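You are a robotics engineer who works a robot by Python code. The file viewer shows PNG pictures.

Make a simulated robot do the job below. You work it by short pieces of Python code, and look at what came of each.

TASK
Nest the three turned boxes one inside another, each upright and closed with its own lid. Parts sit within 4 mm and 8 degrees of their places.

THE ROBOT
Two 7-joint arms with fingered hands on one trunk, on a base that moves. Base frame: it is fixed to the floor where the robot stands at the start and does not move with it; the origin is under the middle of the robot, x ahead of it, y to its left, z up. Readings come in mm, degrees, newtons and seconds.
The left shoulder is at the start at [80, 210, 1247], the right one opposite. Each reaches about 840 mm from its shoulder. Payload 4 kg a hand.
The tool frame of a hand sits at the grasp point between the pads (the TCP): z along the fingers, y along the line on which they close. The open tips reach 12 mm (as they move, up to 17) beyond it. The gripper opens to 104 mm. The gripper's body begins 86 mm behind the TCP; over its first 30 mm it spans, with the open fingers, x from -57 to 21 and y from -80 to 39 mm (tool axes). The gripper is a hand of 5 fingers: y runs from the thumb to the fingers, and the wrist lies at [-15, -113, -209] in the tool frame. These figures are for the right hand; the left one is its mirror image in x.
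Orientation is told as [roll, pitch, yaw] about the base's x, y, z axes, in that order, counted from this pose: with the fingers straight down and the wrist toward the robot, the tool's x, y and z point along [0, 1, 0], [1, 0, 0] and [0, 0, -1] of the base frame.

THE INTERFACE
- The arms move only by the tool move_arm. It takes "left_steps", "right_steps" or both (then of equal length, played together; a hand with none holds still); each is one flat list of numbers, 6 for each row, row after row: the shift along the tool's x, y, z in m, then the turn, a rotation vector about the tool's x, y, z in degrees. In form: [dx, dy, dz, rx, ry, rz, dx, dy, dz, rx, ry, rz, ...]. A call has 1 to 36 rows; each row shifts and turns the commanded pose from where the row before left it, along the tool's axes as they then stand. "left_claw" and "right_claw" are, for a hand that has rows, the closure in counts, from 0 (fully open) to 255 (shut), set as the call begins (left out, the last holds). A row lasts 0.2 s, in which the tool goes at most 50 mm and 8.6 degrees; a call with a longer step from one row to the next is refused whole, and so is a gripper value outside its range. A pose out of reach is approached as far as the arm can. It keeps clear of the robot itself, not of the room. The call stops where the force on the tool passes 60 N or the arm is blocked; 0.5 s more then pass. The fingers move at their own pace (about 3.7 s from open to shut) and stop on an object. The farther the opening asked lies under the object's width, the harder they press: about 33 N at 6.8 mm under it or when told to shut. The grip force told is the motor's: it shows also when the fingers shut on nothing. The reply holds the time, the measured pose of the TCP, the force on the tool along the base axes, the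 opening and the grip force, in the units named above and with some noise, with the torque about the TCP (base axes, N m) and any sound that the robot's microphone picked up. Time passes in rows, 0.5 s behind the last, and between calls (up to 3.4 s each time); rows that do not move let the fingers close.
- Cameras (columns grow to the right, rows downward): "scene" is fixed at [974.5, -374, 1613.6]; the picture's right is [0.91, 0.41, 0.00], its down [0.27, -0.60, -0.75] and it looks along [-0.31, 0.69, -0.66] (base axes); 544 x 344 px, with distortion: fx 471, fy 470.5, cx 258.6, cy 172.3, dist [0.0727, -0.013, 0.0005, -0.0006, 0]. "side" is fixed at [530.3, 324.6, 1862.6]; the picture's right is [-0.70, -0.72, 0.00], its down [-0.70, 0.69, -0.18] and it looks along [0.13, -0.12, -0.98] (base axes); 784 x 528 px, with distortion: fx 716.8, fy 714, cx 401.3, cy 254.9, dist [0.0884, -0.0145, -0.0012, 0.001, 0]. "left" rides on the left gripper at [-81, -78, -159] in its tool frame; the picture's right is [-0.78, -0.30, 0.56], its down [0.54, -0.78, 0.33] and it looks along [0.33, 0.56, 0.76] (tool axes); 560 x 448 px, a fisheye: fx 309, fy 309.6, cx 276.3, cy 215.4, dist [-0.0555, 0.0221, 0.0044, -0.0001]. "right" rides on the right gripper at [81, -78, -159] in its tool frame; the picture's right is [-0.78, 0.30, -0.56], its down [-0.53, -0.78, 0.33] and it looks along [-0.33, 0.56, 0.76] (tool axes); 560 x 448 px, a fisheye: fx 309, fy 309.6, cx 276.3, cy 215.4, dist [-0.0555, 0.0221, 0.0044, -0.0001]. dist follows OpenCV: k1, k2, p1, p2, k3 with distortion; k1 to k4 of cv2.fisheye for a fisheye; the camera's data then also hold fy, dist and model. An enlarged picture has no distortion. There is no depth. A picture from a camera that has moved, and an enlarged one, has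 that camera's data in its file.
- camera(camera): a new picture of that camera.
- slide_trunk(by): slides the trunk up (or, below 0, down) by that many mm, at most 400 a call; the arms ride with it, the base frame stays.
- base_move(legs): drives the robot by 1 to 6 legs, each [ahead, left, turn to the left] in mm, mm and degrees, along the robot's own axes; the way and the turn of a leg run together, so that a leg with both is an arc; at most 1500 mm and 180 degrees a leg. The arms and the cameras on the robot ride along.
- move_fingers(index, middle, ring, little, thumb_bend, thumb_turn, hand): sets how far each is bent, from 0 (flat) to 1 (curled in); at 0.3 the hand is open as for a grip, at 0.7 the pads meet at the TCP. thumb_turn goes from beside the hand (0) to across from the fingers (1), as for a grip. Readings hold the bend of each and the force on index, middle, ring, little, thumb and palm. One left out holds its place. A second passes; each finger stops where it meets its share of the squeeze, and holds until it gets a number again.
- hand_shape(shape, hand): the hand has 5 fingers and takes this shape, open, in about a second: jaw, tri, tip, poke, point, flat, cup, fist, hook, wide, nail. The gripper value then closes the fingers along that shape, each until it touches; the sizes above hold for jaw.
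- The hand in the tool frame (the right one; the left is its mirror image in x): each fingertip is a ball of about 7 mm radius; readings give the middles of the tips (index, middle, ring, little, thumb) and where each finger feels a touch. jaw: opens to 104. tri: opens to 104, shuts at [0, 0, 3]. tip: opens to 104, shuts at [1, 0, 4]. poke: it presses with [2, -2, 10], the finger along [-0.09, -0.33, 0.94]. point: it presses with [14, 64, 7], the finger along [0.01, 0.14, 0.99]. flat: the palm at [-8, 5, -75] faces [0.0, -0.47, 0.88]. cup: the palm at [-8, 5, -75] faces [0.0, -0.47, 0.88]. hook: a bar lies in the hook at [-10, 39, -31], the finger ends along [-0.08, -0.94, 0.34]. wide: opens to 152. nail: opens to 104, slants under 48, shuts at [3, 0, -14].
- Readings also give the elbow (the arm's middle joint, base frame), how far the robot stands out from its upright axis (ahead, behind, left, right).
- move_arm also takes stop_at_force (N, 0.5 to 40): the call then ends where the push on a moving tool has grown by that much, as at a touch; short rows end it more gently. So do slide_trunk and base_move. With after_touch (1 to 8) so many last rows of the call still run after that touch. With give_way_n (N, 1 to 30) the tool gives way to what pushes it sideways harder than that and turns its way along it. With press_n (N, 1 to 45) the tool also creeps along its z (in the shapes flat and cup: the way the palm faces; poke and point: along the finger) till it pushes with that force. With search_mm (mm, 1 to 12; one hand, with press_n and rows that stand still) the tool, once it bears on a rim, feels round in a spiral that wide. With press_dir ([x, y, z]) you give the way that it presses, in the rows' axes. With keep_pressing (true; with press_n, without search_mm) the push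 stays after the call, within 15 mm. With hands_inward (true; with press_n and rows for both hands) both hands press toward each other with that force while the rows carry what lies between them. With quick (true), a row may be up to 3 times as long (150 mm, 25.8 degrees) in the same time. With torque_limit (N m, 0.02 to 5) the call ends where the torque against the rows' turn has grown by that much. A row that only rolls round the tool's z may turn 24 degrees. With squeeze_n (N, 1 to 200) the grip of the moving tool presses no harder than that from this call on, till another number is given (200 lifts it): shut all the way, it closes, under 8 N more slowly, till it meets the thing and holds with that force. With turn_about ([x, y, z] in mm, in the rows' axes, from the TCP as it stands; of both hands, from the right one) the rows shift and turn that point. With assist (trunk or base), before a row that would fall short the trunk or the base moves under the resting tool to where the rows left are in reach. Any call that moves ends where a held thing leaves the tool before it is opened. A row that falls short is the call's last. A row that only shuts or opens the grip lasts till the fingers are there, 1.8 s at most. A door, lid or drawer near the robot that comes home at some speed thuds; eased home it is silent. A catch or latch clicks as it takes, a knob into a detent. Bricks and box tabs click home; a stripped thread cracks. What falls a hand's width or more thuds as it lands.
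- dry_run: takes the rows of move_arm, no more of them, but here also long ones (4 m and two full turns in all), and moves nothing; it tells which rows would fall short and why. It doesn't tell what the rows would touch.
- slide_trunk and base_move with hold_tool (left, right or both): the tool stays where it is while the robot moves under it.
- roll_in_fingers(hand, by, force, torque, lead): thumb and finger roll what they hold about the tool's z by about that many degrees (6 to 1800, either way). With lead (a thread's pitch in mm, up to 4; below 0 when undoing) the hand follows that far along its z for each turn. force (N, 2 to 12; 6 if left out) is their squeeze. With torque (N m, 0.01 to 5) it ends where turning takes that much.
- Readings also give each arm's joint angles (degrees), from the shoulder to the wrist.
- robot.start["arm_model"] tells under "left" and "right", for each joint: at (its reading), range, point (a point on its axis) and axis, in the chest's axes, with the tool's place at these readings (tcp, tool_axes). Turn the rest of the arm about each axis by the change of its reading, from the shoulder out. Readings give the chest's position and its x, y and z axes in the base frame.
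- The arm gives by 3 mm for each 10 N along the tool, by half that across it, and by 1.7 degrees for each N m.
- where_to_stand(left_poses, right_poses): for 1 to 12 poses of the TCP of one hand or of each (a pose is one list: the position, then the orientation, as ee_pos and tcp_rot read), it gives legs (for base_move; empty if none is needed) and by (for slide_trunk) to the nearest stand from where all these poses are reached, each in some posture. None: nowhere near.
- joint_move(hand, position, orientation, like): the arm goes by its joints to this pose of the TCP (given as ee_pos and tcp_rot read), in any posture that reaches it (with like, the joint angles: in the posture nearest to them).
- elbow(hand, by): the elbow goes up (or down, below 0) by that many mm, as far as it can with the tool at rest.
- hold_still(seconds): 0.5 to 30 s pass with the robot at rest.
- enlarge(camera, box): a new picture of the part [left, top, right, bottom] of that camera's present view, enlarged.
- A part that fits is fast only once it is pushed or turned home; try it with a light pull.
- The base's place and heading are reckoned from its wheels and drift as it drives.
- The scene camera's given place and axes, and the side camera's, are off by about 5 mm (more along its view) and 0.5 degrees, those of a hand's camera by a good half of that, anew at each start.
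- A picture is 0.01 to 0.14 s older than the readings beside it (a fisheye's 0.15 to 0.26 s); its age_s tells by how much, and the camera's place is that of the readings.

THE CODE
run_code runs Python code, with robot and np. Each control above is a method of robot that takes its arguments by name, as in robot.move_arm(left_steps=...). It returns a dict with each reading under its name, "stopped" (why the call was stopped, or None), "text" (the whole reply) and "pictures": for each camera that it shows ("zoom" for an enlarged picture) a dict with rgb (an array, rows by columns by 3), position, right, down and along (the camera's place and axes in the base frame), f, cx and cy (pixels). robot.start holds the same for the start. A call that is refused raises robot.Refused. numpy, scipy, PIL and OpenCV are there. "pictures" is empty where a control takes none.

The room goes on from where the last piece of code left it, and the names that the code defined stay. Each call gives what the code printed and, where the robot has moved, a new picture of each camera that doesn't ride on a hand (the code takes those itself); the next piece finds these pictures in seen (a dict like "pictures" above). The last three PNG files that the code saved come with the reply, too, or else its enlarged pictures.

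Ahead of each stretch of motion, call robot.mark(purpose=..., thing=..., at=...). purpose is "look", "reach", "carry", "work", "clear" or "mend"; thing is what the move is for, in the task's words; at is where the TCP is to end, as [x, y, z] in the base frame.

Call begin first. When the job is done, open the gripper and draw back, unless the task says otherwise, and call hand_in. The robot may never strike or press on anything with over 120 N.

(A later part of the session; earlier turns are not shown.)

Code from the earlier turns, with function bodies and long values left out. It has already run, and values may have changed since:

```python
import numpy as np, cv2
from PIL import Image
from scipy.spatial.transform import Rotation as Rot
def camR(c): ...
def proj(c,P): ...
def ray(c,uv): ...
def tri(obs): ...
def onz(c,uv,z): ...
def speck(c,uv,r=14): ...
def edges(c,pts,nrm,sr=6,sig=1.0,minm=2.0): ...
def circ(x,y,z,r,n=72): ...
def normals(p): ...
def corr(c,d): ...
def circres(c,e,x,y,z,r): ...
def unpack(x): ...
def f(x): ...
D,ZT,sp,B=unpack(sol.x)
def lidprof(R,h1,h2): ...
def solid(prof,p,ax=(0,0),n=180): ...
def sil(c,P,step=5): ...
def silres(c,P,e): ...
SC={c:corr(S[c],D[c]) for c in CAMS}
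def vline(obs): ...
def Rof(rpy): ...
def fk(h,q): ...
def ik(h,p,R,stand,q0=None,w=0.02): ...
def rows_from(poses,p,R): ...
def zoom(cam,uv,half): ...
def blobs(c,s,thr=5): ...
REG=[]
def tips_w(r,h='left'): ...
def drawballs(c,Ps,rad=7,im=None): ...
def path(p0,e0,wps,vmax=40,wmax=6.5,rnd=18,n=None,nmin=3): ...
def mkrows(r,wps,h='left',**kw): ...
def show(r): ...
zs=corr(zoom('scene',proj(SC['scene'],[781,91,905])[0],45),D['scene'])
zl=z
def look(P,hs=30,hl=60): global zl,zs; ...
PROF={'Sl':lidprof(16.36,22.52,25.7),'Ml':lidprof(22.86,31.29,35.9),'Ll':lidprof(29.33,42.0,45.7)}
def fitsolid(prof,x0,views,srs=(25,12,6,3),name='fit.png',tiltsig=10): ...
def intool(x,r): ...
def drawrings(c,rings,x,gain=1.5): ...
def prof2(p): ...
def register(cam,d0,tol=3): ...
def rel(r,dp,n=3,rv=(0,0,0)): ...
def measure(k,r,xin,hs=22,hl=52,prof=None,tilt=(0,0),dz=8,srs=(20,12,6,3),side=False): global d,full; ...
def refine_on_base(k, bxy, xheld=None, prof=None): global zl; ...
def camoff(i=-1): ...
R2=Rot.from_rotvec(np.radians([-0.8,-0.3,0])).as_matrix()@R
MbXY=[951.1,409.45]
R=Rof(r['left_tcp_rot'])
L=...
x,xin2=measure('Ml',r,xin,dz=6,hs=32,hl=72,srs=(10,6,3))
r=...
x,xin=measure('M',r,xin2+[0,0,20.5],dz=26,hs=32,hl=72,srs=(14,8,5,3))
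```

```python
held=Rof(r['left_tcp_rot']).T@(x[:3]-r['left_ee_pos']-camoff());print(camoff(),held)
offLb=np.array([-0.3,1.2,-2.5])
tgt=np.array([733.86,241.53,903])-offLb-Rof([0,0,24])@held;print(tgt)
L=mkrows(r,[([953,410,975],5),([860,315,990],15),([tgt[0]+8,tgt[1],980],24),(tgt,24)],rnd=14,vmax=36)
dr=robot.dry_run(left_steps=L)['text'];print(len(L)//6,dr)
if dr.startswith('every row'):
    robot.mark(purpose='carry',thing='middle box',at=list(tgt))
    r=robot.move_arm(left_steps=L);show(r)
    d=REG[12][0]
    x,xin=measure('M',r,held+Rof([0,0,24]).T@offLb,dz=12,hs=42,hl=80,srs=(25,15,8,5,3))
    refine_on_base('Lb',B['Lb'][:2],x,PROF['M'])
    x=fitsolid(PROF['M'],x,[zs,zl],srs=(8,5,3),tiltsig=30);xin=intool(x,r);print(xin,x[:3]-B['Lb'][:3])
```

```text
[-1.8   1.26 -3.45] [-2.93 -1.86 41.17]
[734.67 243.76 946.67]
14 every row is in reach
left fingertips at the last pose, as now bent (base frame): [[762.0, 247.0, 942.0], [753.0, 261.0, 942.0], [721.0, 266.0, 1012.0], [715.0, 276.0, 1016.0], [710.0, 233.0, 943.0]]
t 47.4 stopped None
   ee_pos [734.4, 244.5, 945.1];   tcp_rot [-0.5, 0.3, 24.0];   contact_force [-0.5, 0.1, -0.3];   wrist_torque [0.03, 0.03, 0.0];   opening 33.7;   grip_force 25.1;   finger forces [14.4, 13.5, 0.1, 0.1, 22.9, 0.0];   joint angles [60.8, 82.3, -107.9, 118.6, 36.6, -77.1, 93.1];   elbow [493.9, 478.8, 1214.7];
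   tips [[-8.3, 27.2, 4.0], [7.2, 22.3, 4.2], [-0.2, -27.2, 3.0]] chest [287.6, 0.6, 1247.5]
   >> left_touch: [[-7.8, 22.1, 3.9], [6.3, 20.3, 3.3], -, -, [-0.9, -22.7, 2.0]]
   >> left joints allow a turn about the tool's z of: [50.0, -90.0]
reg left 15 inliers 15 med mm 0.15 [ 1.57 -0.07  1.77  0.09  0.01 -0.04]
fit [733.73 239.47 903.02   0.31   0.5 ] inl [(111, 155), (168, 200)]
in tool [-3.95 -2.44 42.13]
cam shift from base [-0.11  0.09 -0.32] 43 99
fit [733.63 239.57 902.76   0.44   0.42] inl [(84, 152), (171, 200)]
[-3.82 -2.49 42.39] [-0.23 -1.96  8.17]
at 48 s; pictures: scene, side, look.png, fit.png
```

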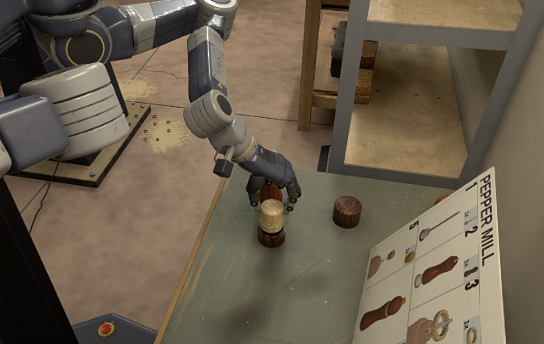

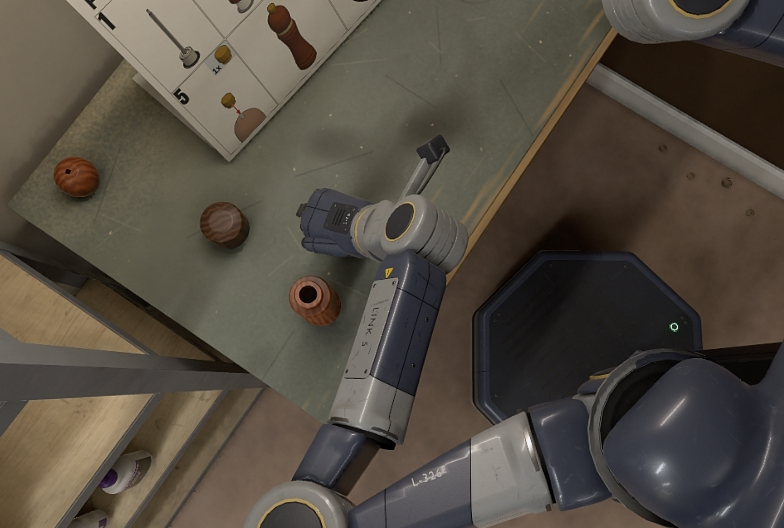

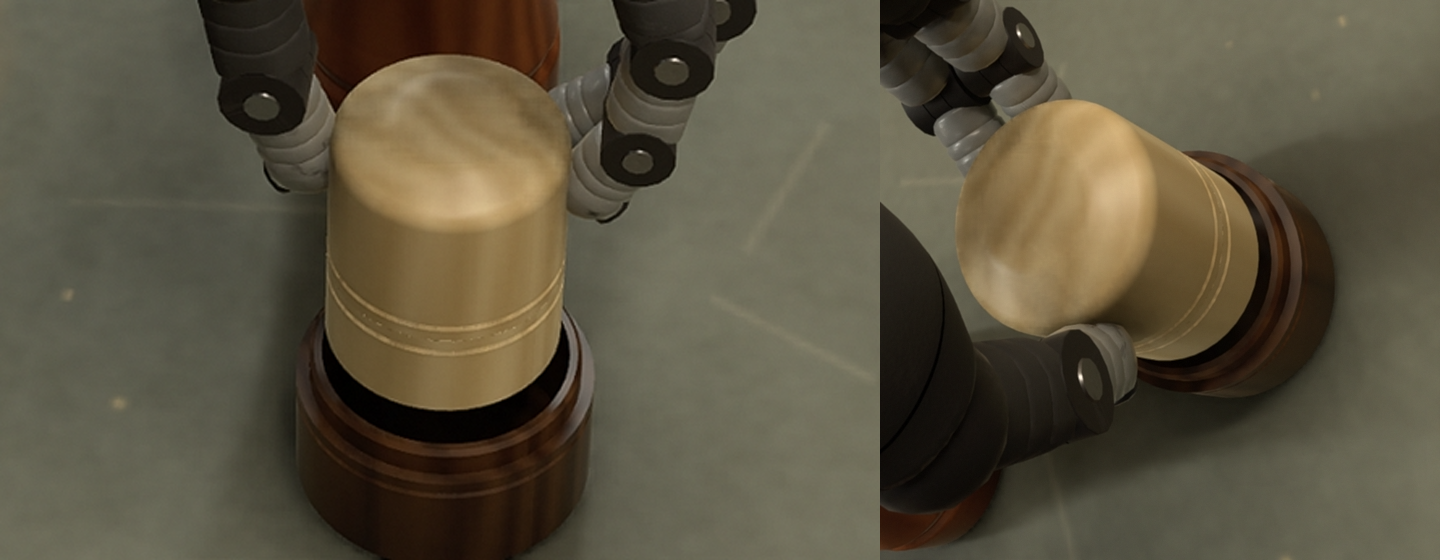

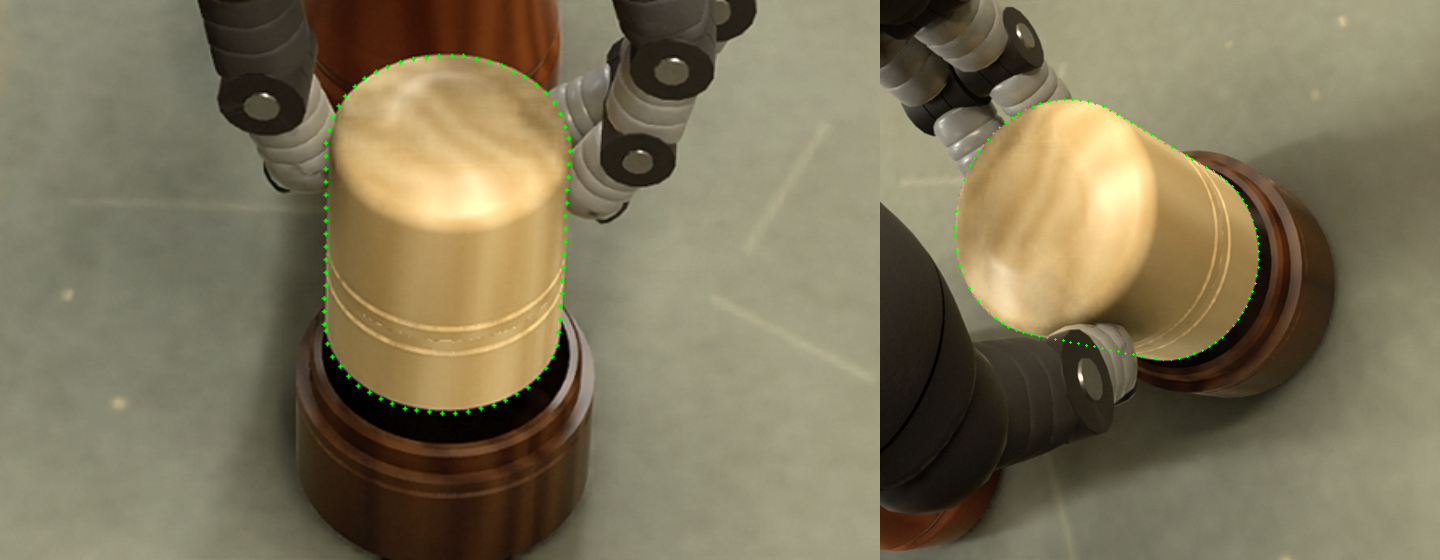

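```python
dp=np.array([0.2,1.7,-5.7])
robot.mark(purpose='carry',thing='middle box',at=list(np.array(r['left_ee_pos'])+dp))
r=robot.move_arm(left_steps=rel(r,dp,2));show(r)
x,xin=measure('M',r,xin,dz=15,hs=40,hl=78,srs=(12,8,5,3))
refine_on_base('Lb',B['Lb'][:2],x,PROF['M'])
x=fitsolid(PROF['M'],x,[zs,zl],srs=(8,5,3),tiltsig=30);xin=intool(x,r);print(xin,x[:3]-B['Lb'][:3])
```

```text
t 48.4 stopped None
   ee_pos [734.2, 246.5, 940.7];   tcp_rot [-0.5, 0.4, 24.0];   contact_force [-0.2, -0.3, -0.3];   wrist_torque [0.02, 0.03, 0.02];   opening 33.7;   grip_force 24.9;   finger forces [14.3, 13.4, 0.1, 0.0, 23.0, 0.0];   joint angles [61.2, 81.6, -108.8, 118.1, 35.6, -76.3, 93.1];   elbow [490.2, 479.2, 1210.8];
   tips [[-8.3, 27.2, 4.0], [7.2, 22.3, 4.2], [-0.2, -27.2, 3.0]] chest [287.5, 0.7, 1247.5]
   >> left_touch: [[-7.5, 23.0, 3.9], [6.7, 20.1, 3.9], -, -, [-1.4, -23.2, 3.4]]
   >> left joints allow a turn about the tool's z of: [50.0, -90.0]
reg left 15 inliers 15 med mm 0.12 [ 1.19 -0.14  0.69  0.12 -0.04  0.02]
fit [733.9  242.04 897.97   0.87   0.66] inl [(135, 154), (185, 207)]
in tool [-3.58 -1.79 42.78]
cam shift from base [-0.09  0.11 -0.4 ] 51 101
fit [733.81 242.13 897.69   0.87   0.66] inl [(142, 157), (184, 207)]
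[-3.45 -1.83 43.06] [-0.05  0.61  3.11]
at 48 s; pictures: scene, side, look.png, fit.png
```

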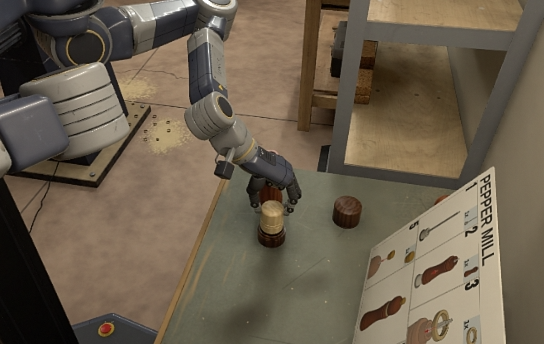

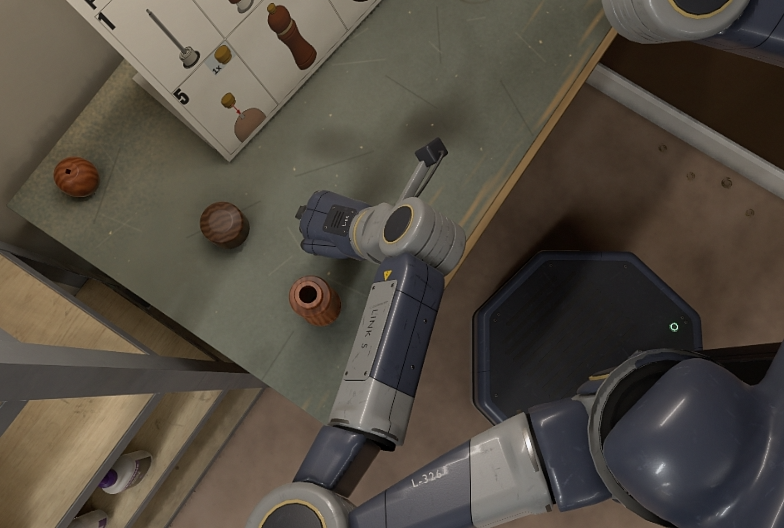

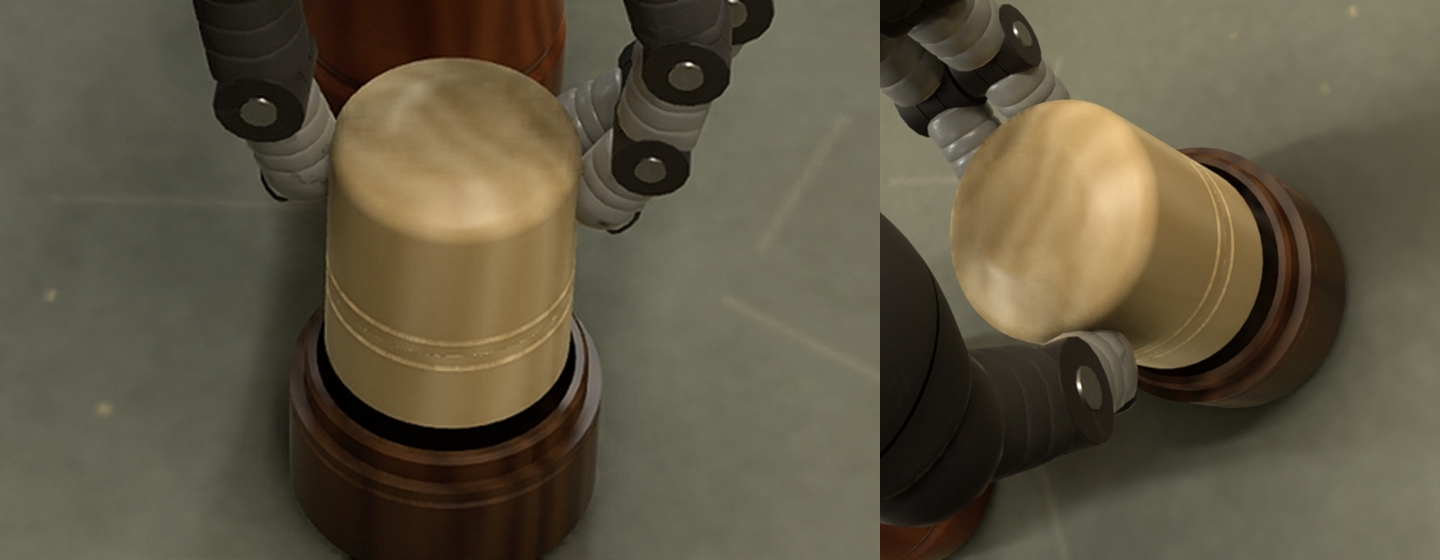

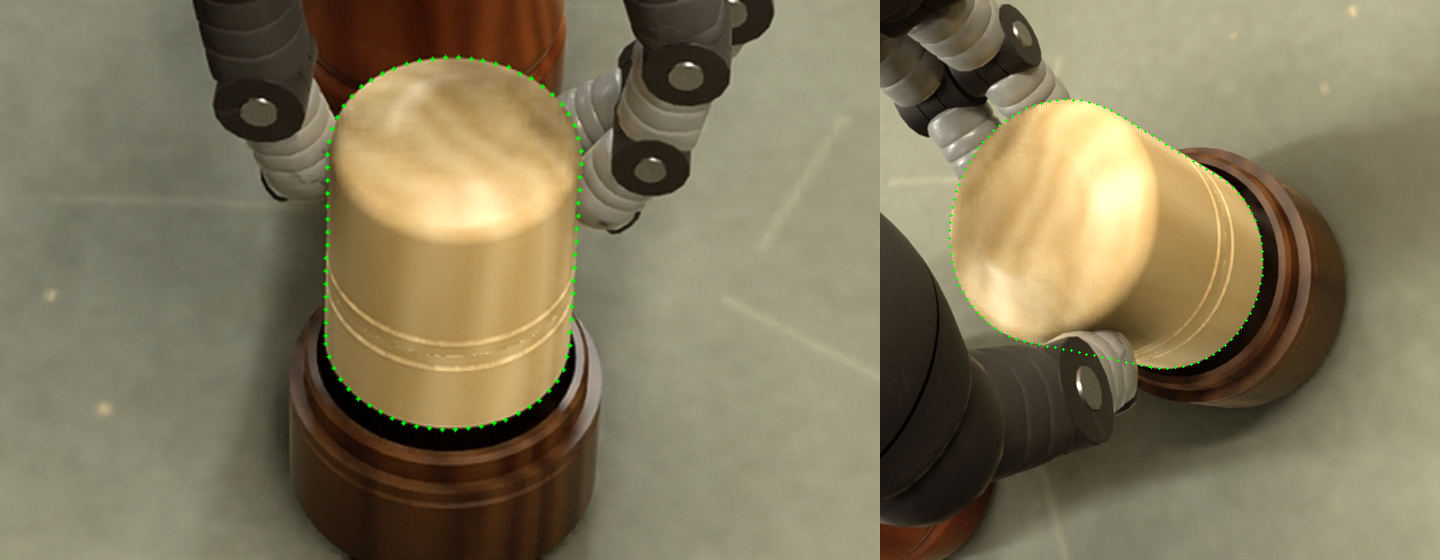

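```python
robot.mark(purpose='carry',thing='middle box',at=[734.2,246.3,911.5])
r=robot.move_arm(left_steps=rel(r,[0,-0.2,-30],9),stop_at_force=3);show(r)
x,xin2=measure('M',r,xin,dz=24,hs=38,hl=75,srs=(10,6,3),prof=[(22.9,30)]+PROF['M'][2:])
```

```text
t 50.6 stopped None
   ee_pos [734.8, 245.0, 913.3];   tcp_rot [-0.5, 0.3, 24.0];   contact_force [0.0, 0.6, 1.7];   wrist_torque [-0.03, 0.0, 0.01];   opening 33.7;   grip_force 25.0;   finger forces [14.2, 13.6, 0.0, 0.0, 23.5, 0.1];   joint angles [61.0, 77.7, -112.8, 115.5, 30.2, -74.4, 94.3];   elbow [492.9, 475.9, 1191.2];
   tips [[-8.3, 27.2, 4.0], [7.2, 22.3, 4.2], [-0.2, -27.2, 3.0]] chest [287.2, 0.6, 1247.6]
   >> left_touch: [[-7.4, 23.5, 4.2], [5.9, 19.7, 4.9], -, -, [-1.2, -22.9, 3.2]]
   >> left joints allow a turn about the tool's z of: [50.0, -100.0]
reg left 16 inliers 16 med mm 0.14 [-0.45  1.15  1.91  0.22 -0.15  0.09]
fit [734.22 241.58 868.38  -0.74   0.58] inl [(76, 103), (116, 143)]
in tool [-2.49 -1.69 44.96]
at 51 s; pictures: scene, side, look.png, fit.png
```

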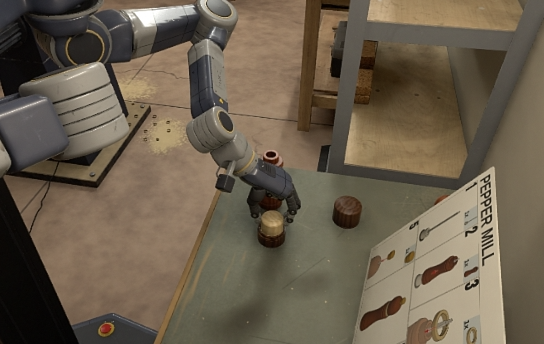

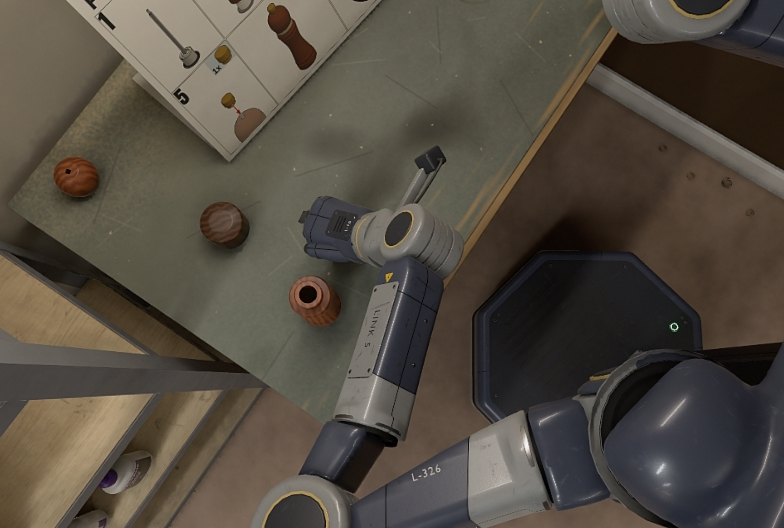

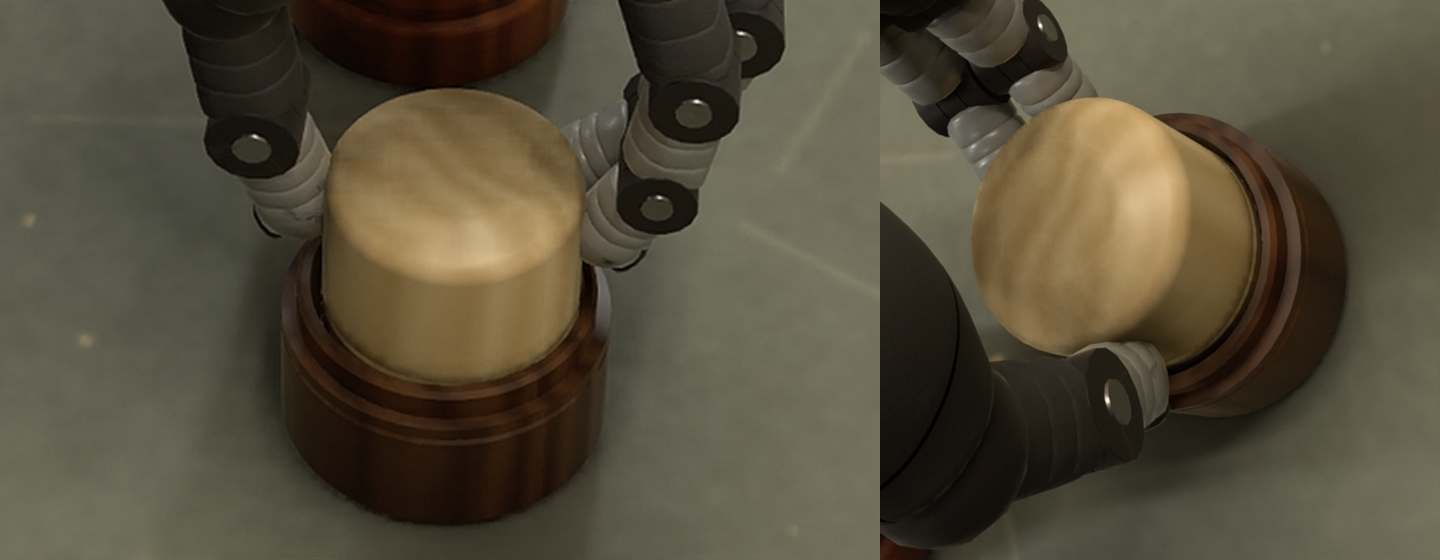

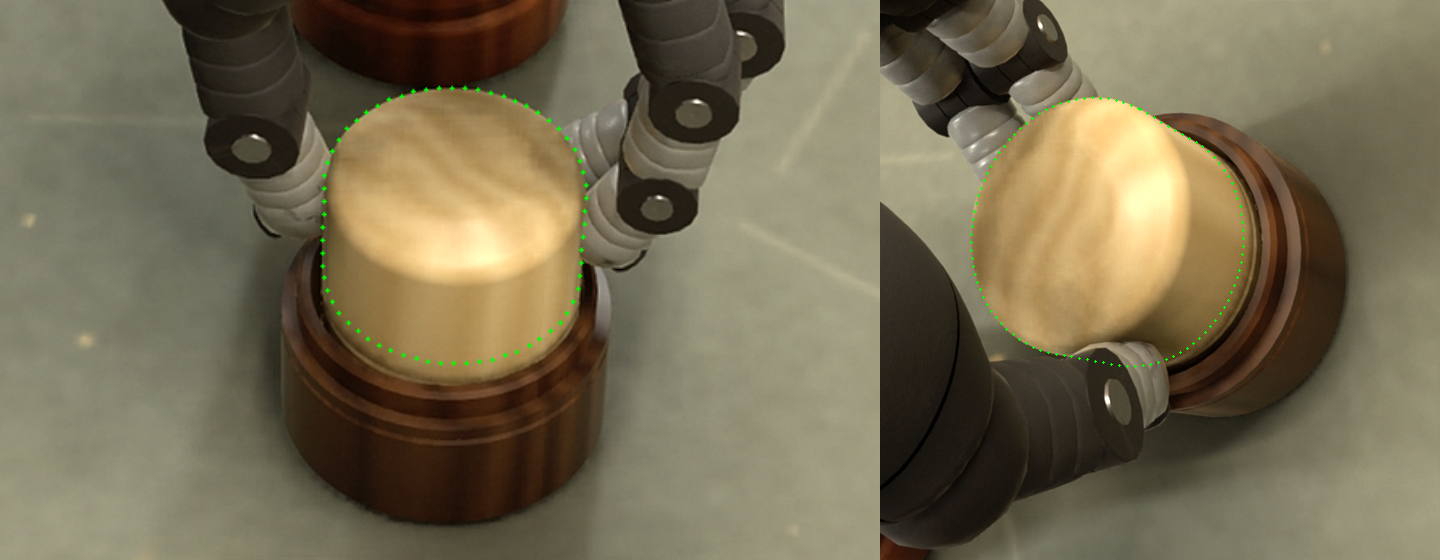

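```python
offLb=camoff();print(offLb,camoff(-2))
robot.mark(purpose='clear',thing='middle box',at=list(r['left_ee_pos']))
r=robot.move_arm(left_steps=[0.]*6,left_claw=115);show(r)
tgt=[864,356.5,925]
L=mkrows(r,[([734.8,245,965],24),([815,285,980],21),([864,356.5,965],18),(tgt,18)],rnd=13,vmax=36)
dr=robot.dry_run(left_steps=L)['text'];print(len(L)//6,dr)
if dr.startswith('every row') and r['left_opening']>50:
    robot.mark(purpose='reach',thing='lid of the large box',at=tgt)
    r=robot.move_arm(left_steps=L,left_claw=68);show(r)
    d,full=register('left',d,tol=4);REG.append((d,full,r));tw=tips_w(r);look([862,358,900],42,100)
    Image.fromarray(np.hstack([cv2.resize(drawballs(zs,tw[[0,1,4]]),(880,560)),drawballs(zl,tw[[0,1,4]])])).save('look.png')
    print(camoff(),'grip centre',np.array(r['left_ee_pos'])+camoff()+Rof(r['left_tcp_rot'])@[0,-1.7,0])
    za=corr(zoom('side',proj(SC['side'],[734,242,895])[0],48),D['side']);zb_=corr(zoom('scene',proj(SC['scene'],[734,242,895])[0],38),D['scene'])
    Image.fromarray(np.hstack([drawrings(c,[(29.4,1),(29.4,26),(24.4,32)],np.r_[B['Lb'][:2],ZT,0,0],1.2) for c in (za,zb_)])).save('cmp.png')
```

```text
[-1.07  1.16 -2.04] [ 0.04 -0.76 -1.29]
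t 52.7 stopped None
   ee_pos [735.9, 245.9, 911.9];   tcp_rot [-0.5, 0.3, 24.0];   contact_force [-0.2, -0.3, -0.4];   wrist_torque [0.01, 0.0, 0.02];   opening 57.7;   grip_force 0.2;   finger forces [0.1, 0.0, 0.1, 0.1, 0.1, 0.0];   joint angles [61.1, 77.6, -112.9, 115.4, 30.1, -74.3, 94.3];   elbow [493.3, 475.5, 1189.4];
   tips [[-8.8, 35.8, 4.8], [7.8, 36.2, 3.5], [0.4, -36.9, 3.4]] chest [287.5, 0.6, 1247.5]
   >> left_mean force: [0.13, 0.29, 0.43]
   >> right_mean force: [-0.13, -0.06, 0.11]
   >> left joints allow a turn about the tool's z of: [50.0, -100.0]
11 every row is in reach
left fingertips at the last pose, as now bent (base frame): [[900.0, 359.0, 921.0], [895.0, 375.0, 921.0], [849.0, 377.0, 980.0], [844.0, 388.0, 987.0], [828.0, 345.0, 922.0]]
t 55.4 stopped None
   ee_pos [862.9, 355.5, 924.0];   tcp_rot [0.2, -0.2, 17.9];   contact_force [0.2, 0.0, 0.7];   wrist_torque [-0.03, -0.02, 0.02];   opening 76.9;   grip_force 0.1;   finger forces [0.1, 0.0, 0.1, 0.0, 0.1, 0.0];   joint angles [60.7, 82.0, -104.6, 84.6, 50.2, -51.1, 59.4];   elbow [495.1, 479.2, 1211.3];
   tips [[-8.8, 45.6, 4.0], [7.6, 45.0, 3.5], [0.5, -46.3, 2.7]] chest [287.5, 1.5, 1247.3]
   >> left joints allow a turn about the tool's z of: [120.0, -130.0]
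reg left 8 inliers 8 med mm 0.08 [-0.49  0.52  1.53  0.04  0.05  0.01]
[ 0.08  1.46 -1.  ] grip centre [861.36 356.44 923.  ]
at 55 s; pictures: scene, side, look.png, cmp.png
```

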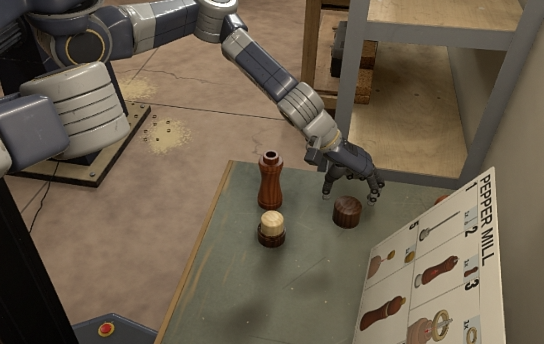

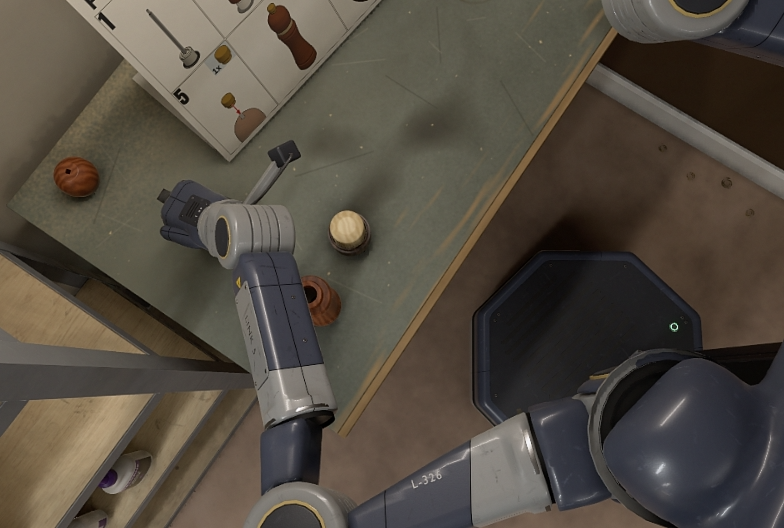

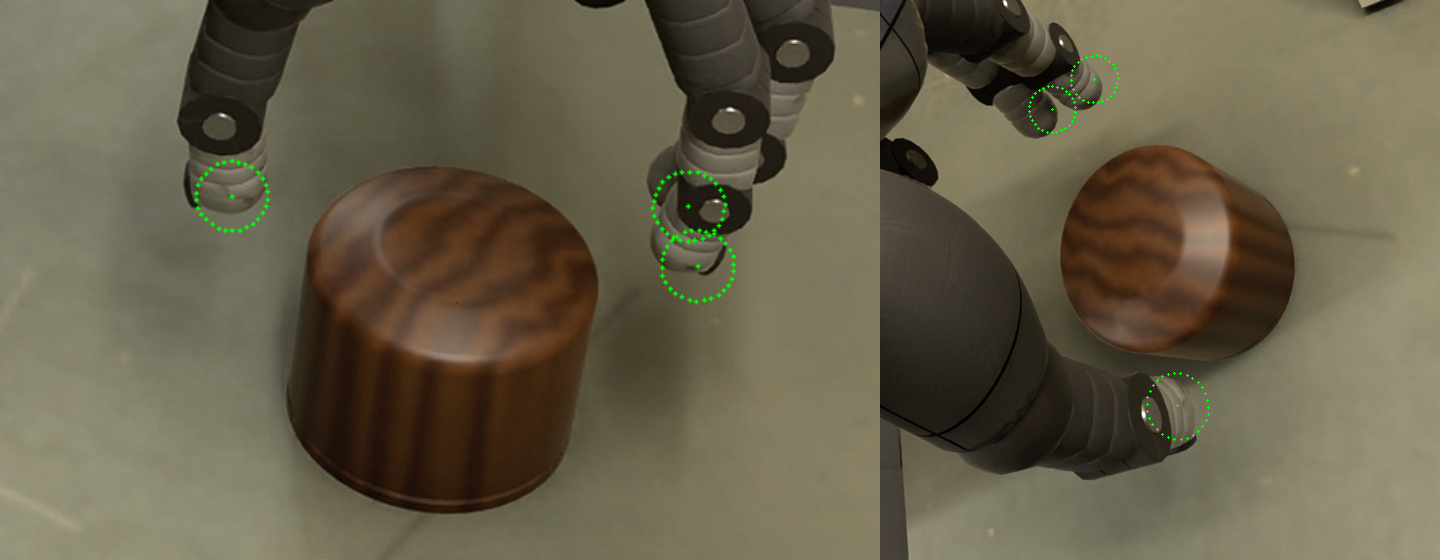

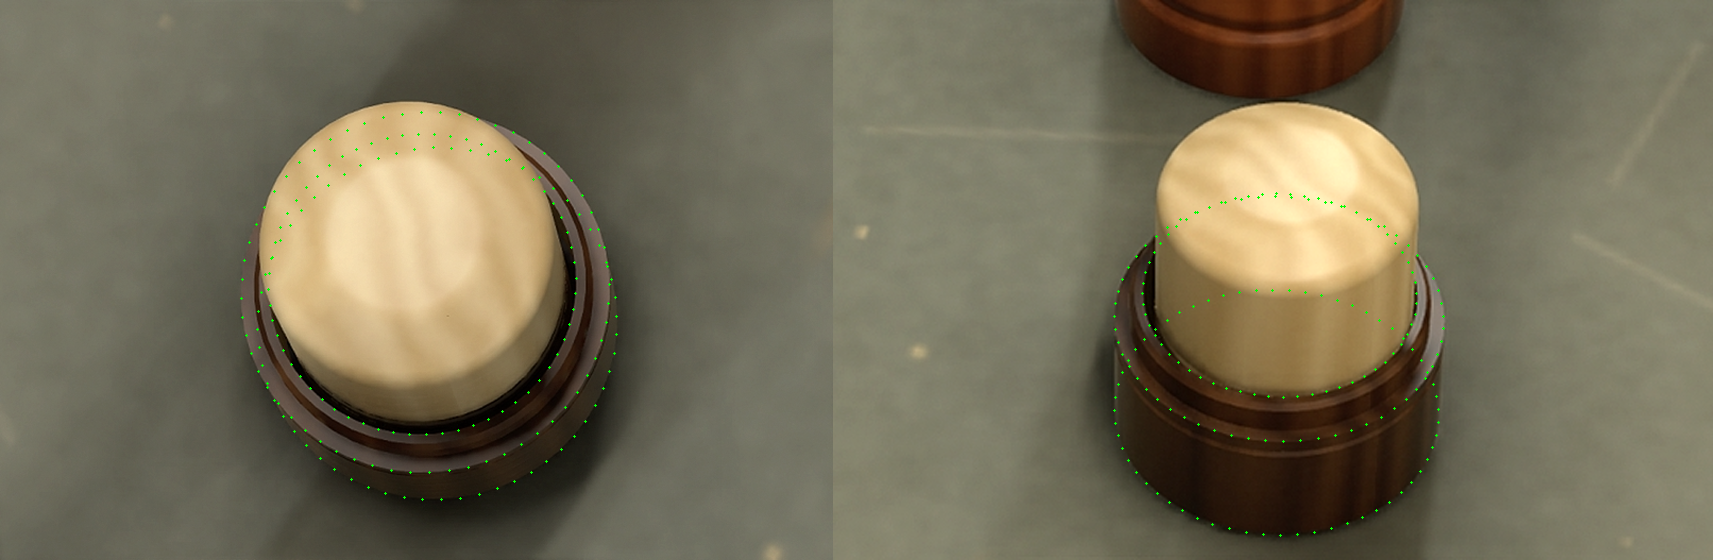

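```python
dp=np.array([0.5,1.2,-30])
robot.mark(purpose='reach',thing='lid of the large box',at=list(np.array(r['left_ee_pos'])+dp))
r=robot.move_arm(left_steps=rel(r,dp,4));show(r)
r=robot.move_arm(left_steps=[0.]*6,left_claw=255,squeeze_n=25);show(r)
x,xin=measure('Ll',r,np.array([1,-1,r['left_ee_pos'][2]-ZT]),dz=20,hs=36,hl=80,srs=(20,12,6,3))
```

```text
t 56.4 stopped None
   ee_pos [863.1, 357.4, 893.9];   tcp_rot [0.3, -0.2, 17.9];   contact_force [0.4, 0.4, -0.3];   wrist_torque [0.03, -0.01, -0.02];   opening 76.9;   grip_force 0.0;   finger forces [0.0, 0.0, 0.0, 0.0, 0.0, 0.1];   joint angles [60.2, 78.0, -106.1, 81.8, 46.3, -48.8, 60.1];   elbow [495.1, 475.1, 1191.7];
   tips [[-8.8, 45.6, 4.0], [7.6, 45.0, 3.5], [0.5, -46.3, 2.7]] chest [287.5, 1.5, 1247.3]
   >> left joints allow a turn about the tool's z of: [20.0, -120.0]
t 58.3 stopped None
   ee_pos [863.1, 357.3, 894.2];   tcp_rot [0.3, -0.2, 17.9];   contact_force [1.2, 0.7, 0.0];   wrist_torque [0.01, -0.01, 0.0];   opening 47.1;   grip_force 25.5;   finger forces [11.8, 12.1, 0.0, 0.1, 23.9, 0.0];   joint angles [60.2, 78.0, -106.1, 81.9, 46.3, -48.8, 60.1];   elbow [495.1, 475.1, 1191.7];
   tips [[-9.6, 32.5, 4.2], [8.7, 31.3, 4.5], [-0.2, -35.1, 2.7]] chest [287.5, 1.5, 1247.3]
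   >> left_mean force: [0.13, 0.11, 0.07]
   >> left_touch: [[-7.8, 28.0, 4.4], [7.2, 28.0, 3.8], -, -, [0.7, -30.2, 2.9]]
   >> right_mean force: [0.03, -0.12, -0.17]
   >> left joints allow a turn about the tool's z of: [20.0, -120.0]
reg left 6 inliers 6 med mm 0.07 [ 1.21  0.17  3.13  0.04  0.01 -0.01]
fit [860.69 358.28 863.02   1.45  -0.17] inl [(121, 185), (183, 196)]
in tool [ 1.51 -2.1  31.18]
at 58 s; pictures: scene, side, look.png, fit.png
```

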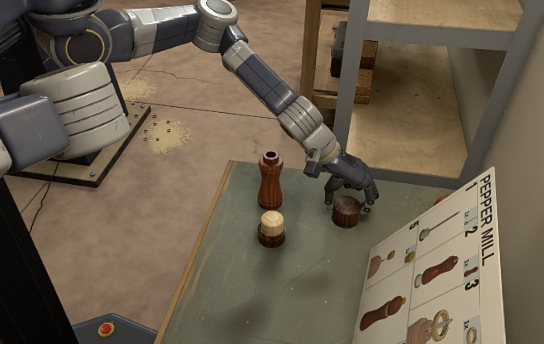

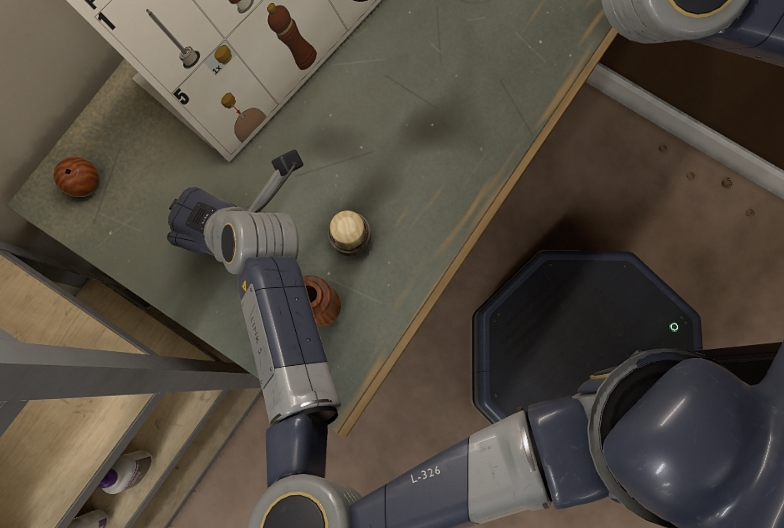

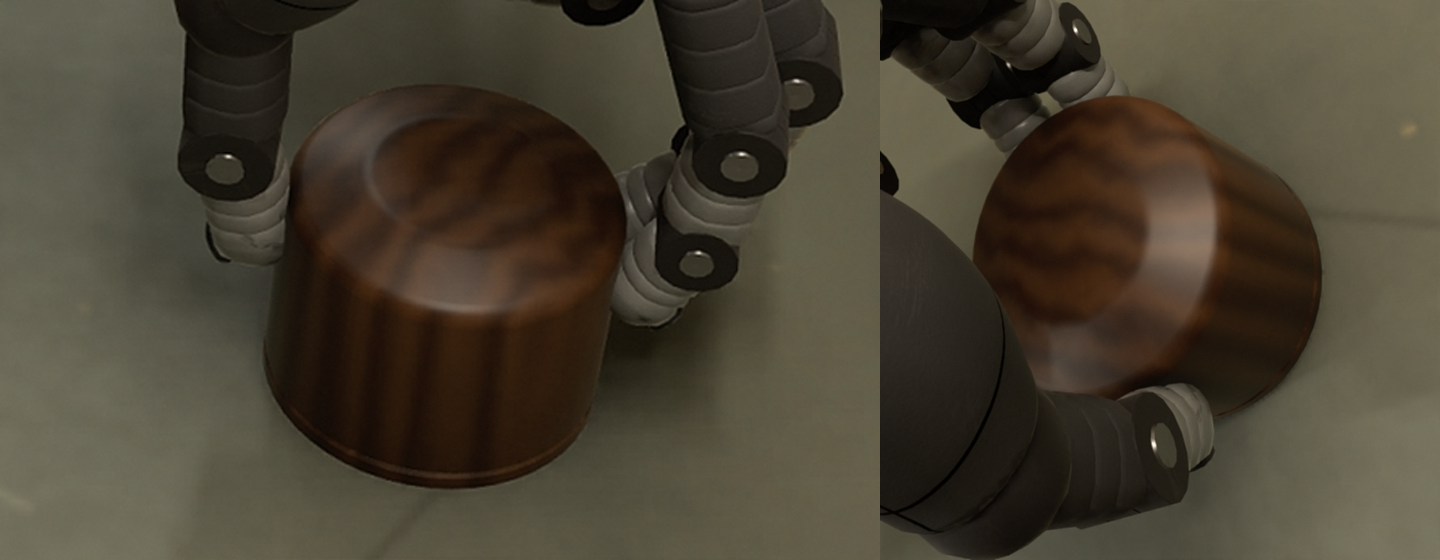

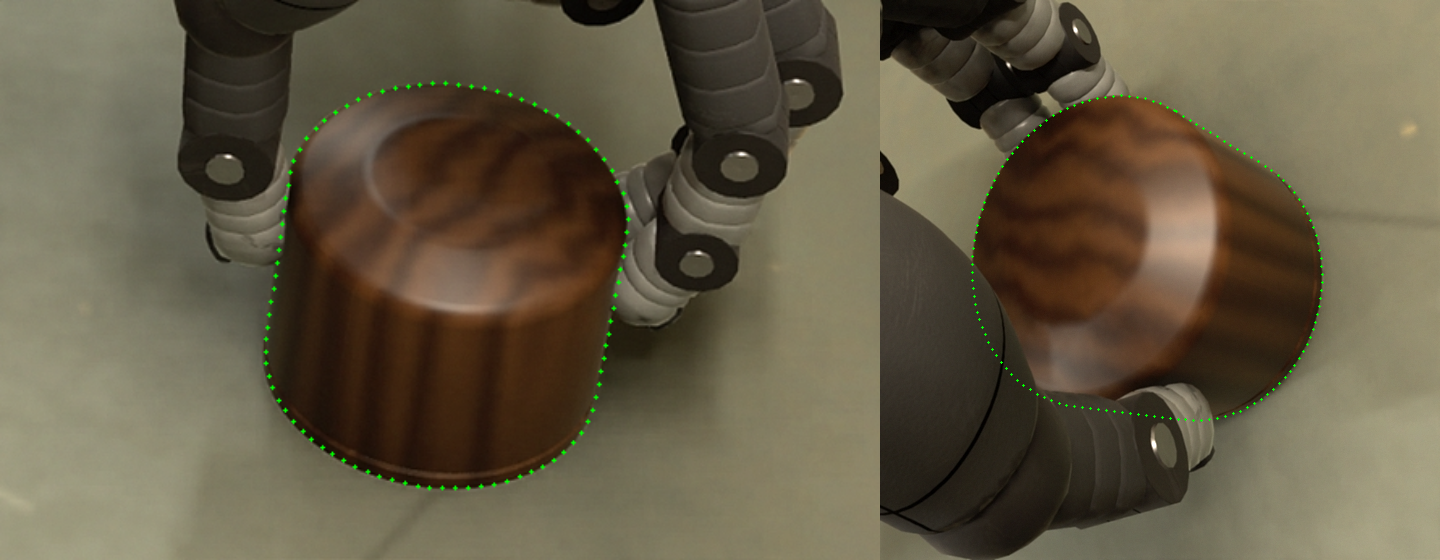

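```python
held=Rof(r['left_tcp_rot']).T@(x[:3]-r['left_ee_pos']-camoff());print(camoff(),held)
offLb=np.array([-0.3,-0.2,-2.2])
tgt=np.array([733.86,241.53,933])-offLb-Rof([0,0,24])@held;print(tgt)
L=mkrows(r,[([863,357,945],18),([810,280,998],22),([tgt[0]+6,tgt[1],995],24),(tgt,24)],rnd=13,vmax=36)
dr=robot.dry_run(left_steps=L)['text'];print(len(L)//6,dr)
if dr.startswith('every row'):
    robot.mark(purpose='carry',thing='lid of the large box',at=list(tgt))
    r=robot.move_arm(left_steps=L);show(r)
    x,xin=measure('Ll',r,held+Rof([0,0,24]).T@offLb,dz=2,hs=46,hl=88,srs=(25,15,8,5,3));print(x[:3]-B['Lb'][:3])
```

```text
[ 1.    0.64 -3.12] [ 1.22 -3.24 28.05]
[737.61 241.93 963.25]
11 every row is in reach
left fingertips at the last pose, as now bent (base frame): [[771.0, 247.0, 960.0], [763.0, 263.0, 960.0], [722.0, 261.0, 1024.0], [716.0, 271.0, 1030.0], [706.0, 228.0, 961.0]]
t 61.0 stopped None
   ee_pos [737.7, 241.7, 963.7];   tcp_rot [-0.2, -0.1, 24.2];   contact_force [0.2, 0.3, -1.3];   wrist_torque [0.01, 0.0, 0.0];   opening 46.0;   grip_force 24.6;   finger forces [12.0, 12.1, 0.0, 0.0, 23.8, 0.0];   joint angles [59.5, 84.7, -105.3, 118.9, 39.8, -78.8, 93.2];   elbow [500.6, 479.0, 1226.0];
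   tips [[-9.6, 32.5, 4.2], [7.8, 31.3, 4.1], [-0.2, -35.1, 2.7]] chest [287.5, 0.5, 1247.0]
   >> left_touch: [[-8.2, 28.0, 3.6], [6.9, 27.2, 3.8], -, -, [0.2, -29.8, 3.0]]
   >> left joints allow a turn about the tool's z of: [50.0, -90.0]
reg left 13 inliers 13 med mm 0.17 [-0.9   0.09  2.5  -0.02 -0.08  0.07]
fit [736.01 242.24 932.52   1.34  -0.01] inl [(54, 94), (159, 169)]
in tool [ 1.3  -1.38 31.17]
[ 2.14  0.72 37.94]
at 61 s; pictures: scene, side, look.png, fit.png
```

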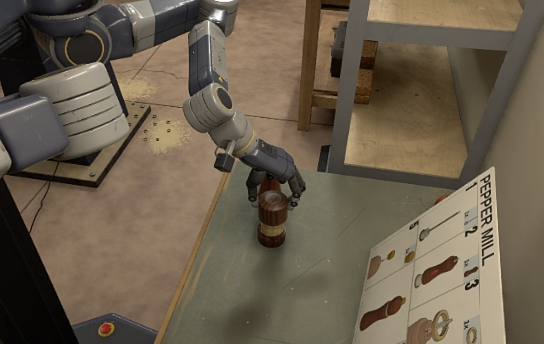

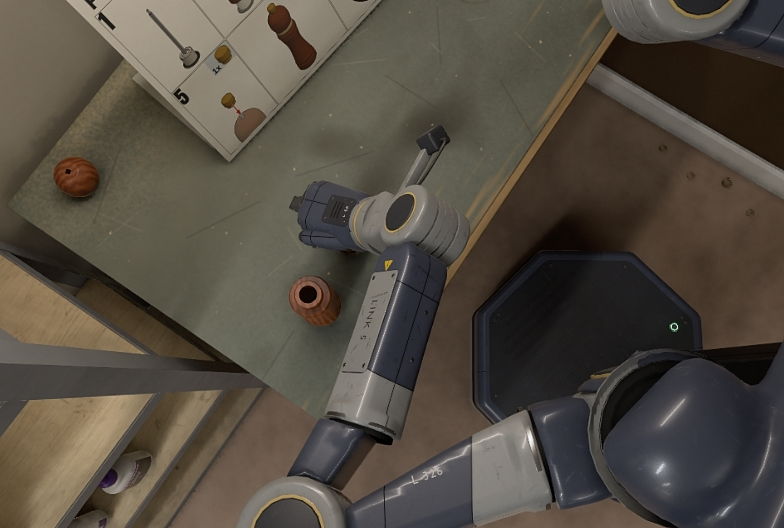

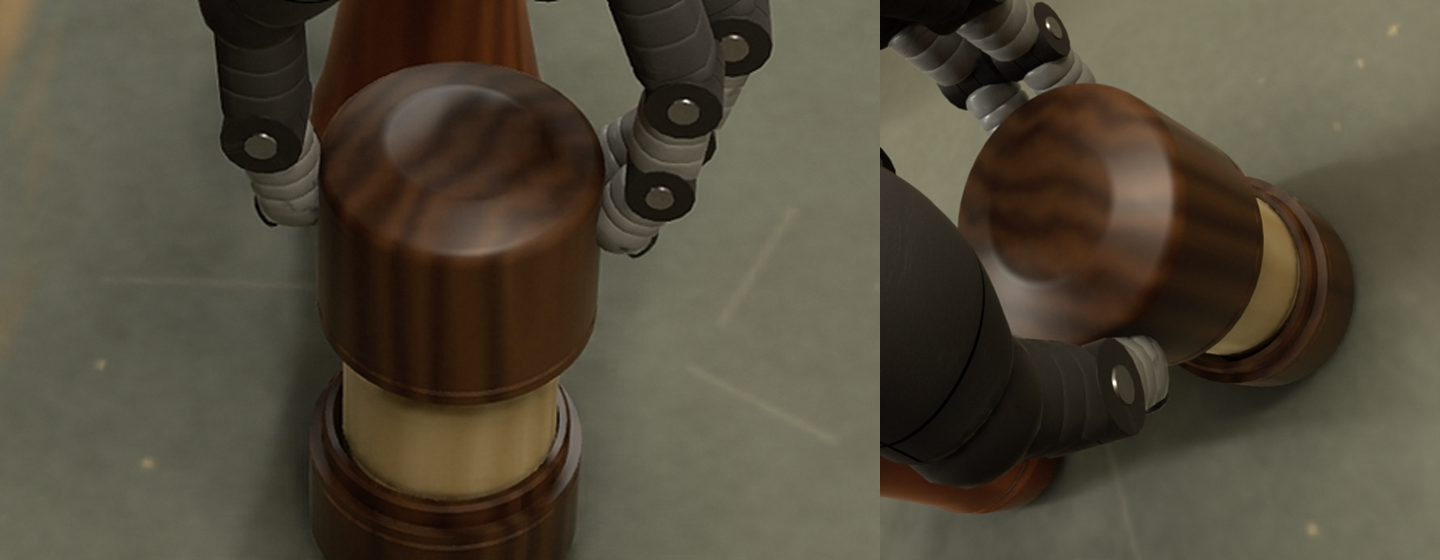

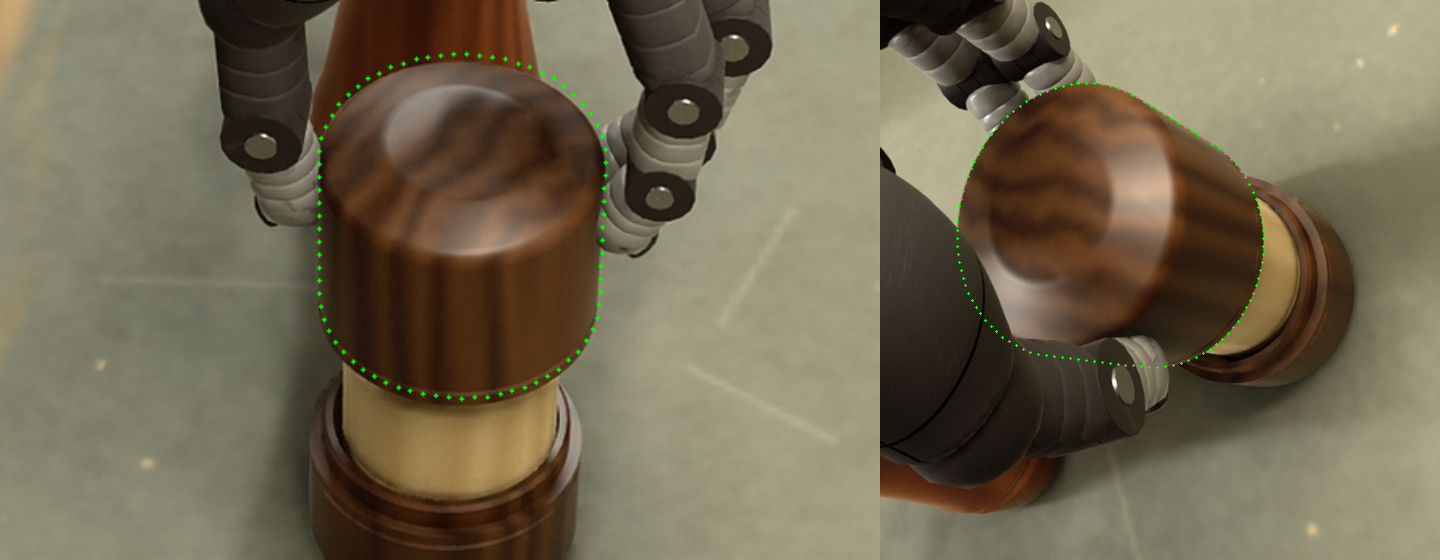

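```python
xs=fitsolid(PROF['Ll'],x+[0,-1,-1,0,0],[zs],srs=(8,5,3),tiltsig=30)
xl=fitsolid(PROF['Ll'],x,[zl],srs=(8,5,3),tiltsig=30)
refine_on_base('Lb',B['Lb'][:2],x,PROF['Ll'])
x=fitsolid(PROF['Ll'],x+[0,-.6,-.6,0,0],[zs,zl],srs=(12,12,8,5,3),tiltsig=30);xin=intool(x,r);print(xin,x[:3]-B['Lb'][:3],camoff())
```

```text
fit [735.88 241.12 931.36   1.14   0.56] inl [(146, 155)]
fit [736.09 242.31 932.32   1.22   0.02] inl [(160, 171)]
cam shift from base [-0.19  0.1  -0.43] 33 73
fit [735.84 242.36 931.97   1.23   0.07] inl [(44, 94), (161, 170)]
[ 1.48 -1.48 31.72] [ 1.98  0.84 37.39] [ 0.89  1.82 -1.59]
at 61 s; pictures: fit.png
```

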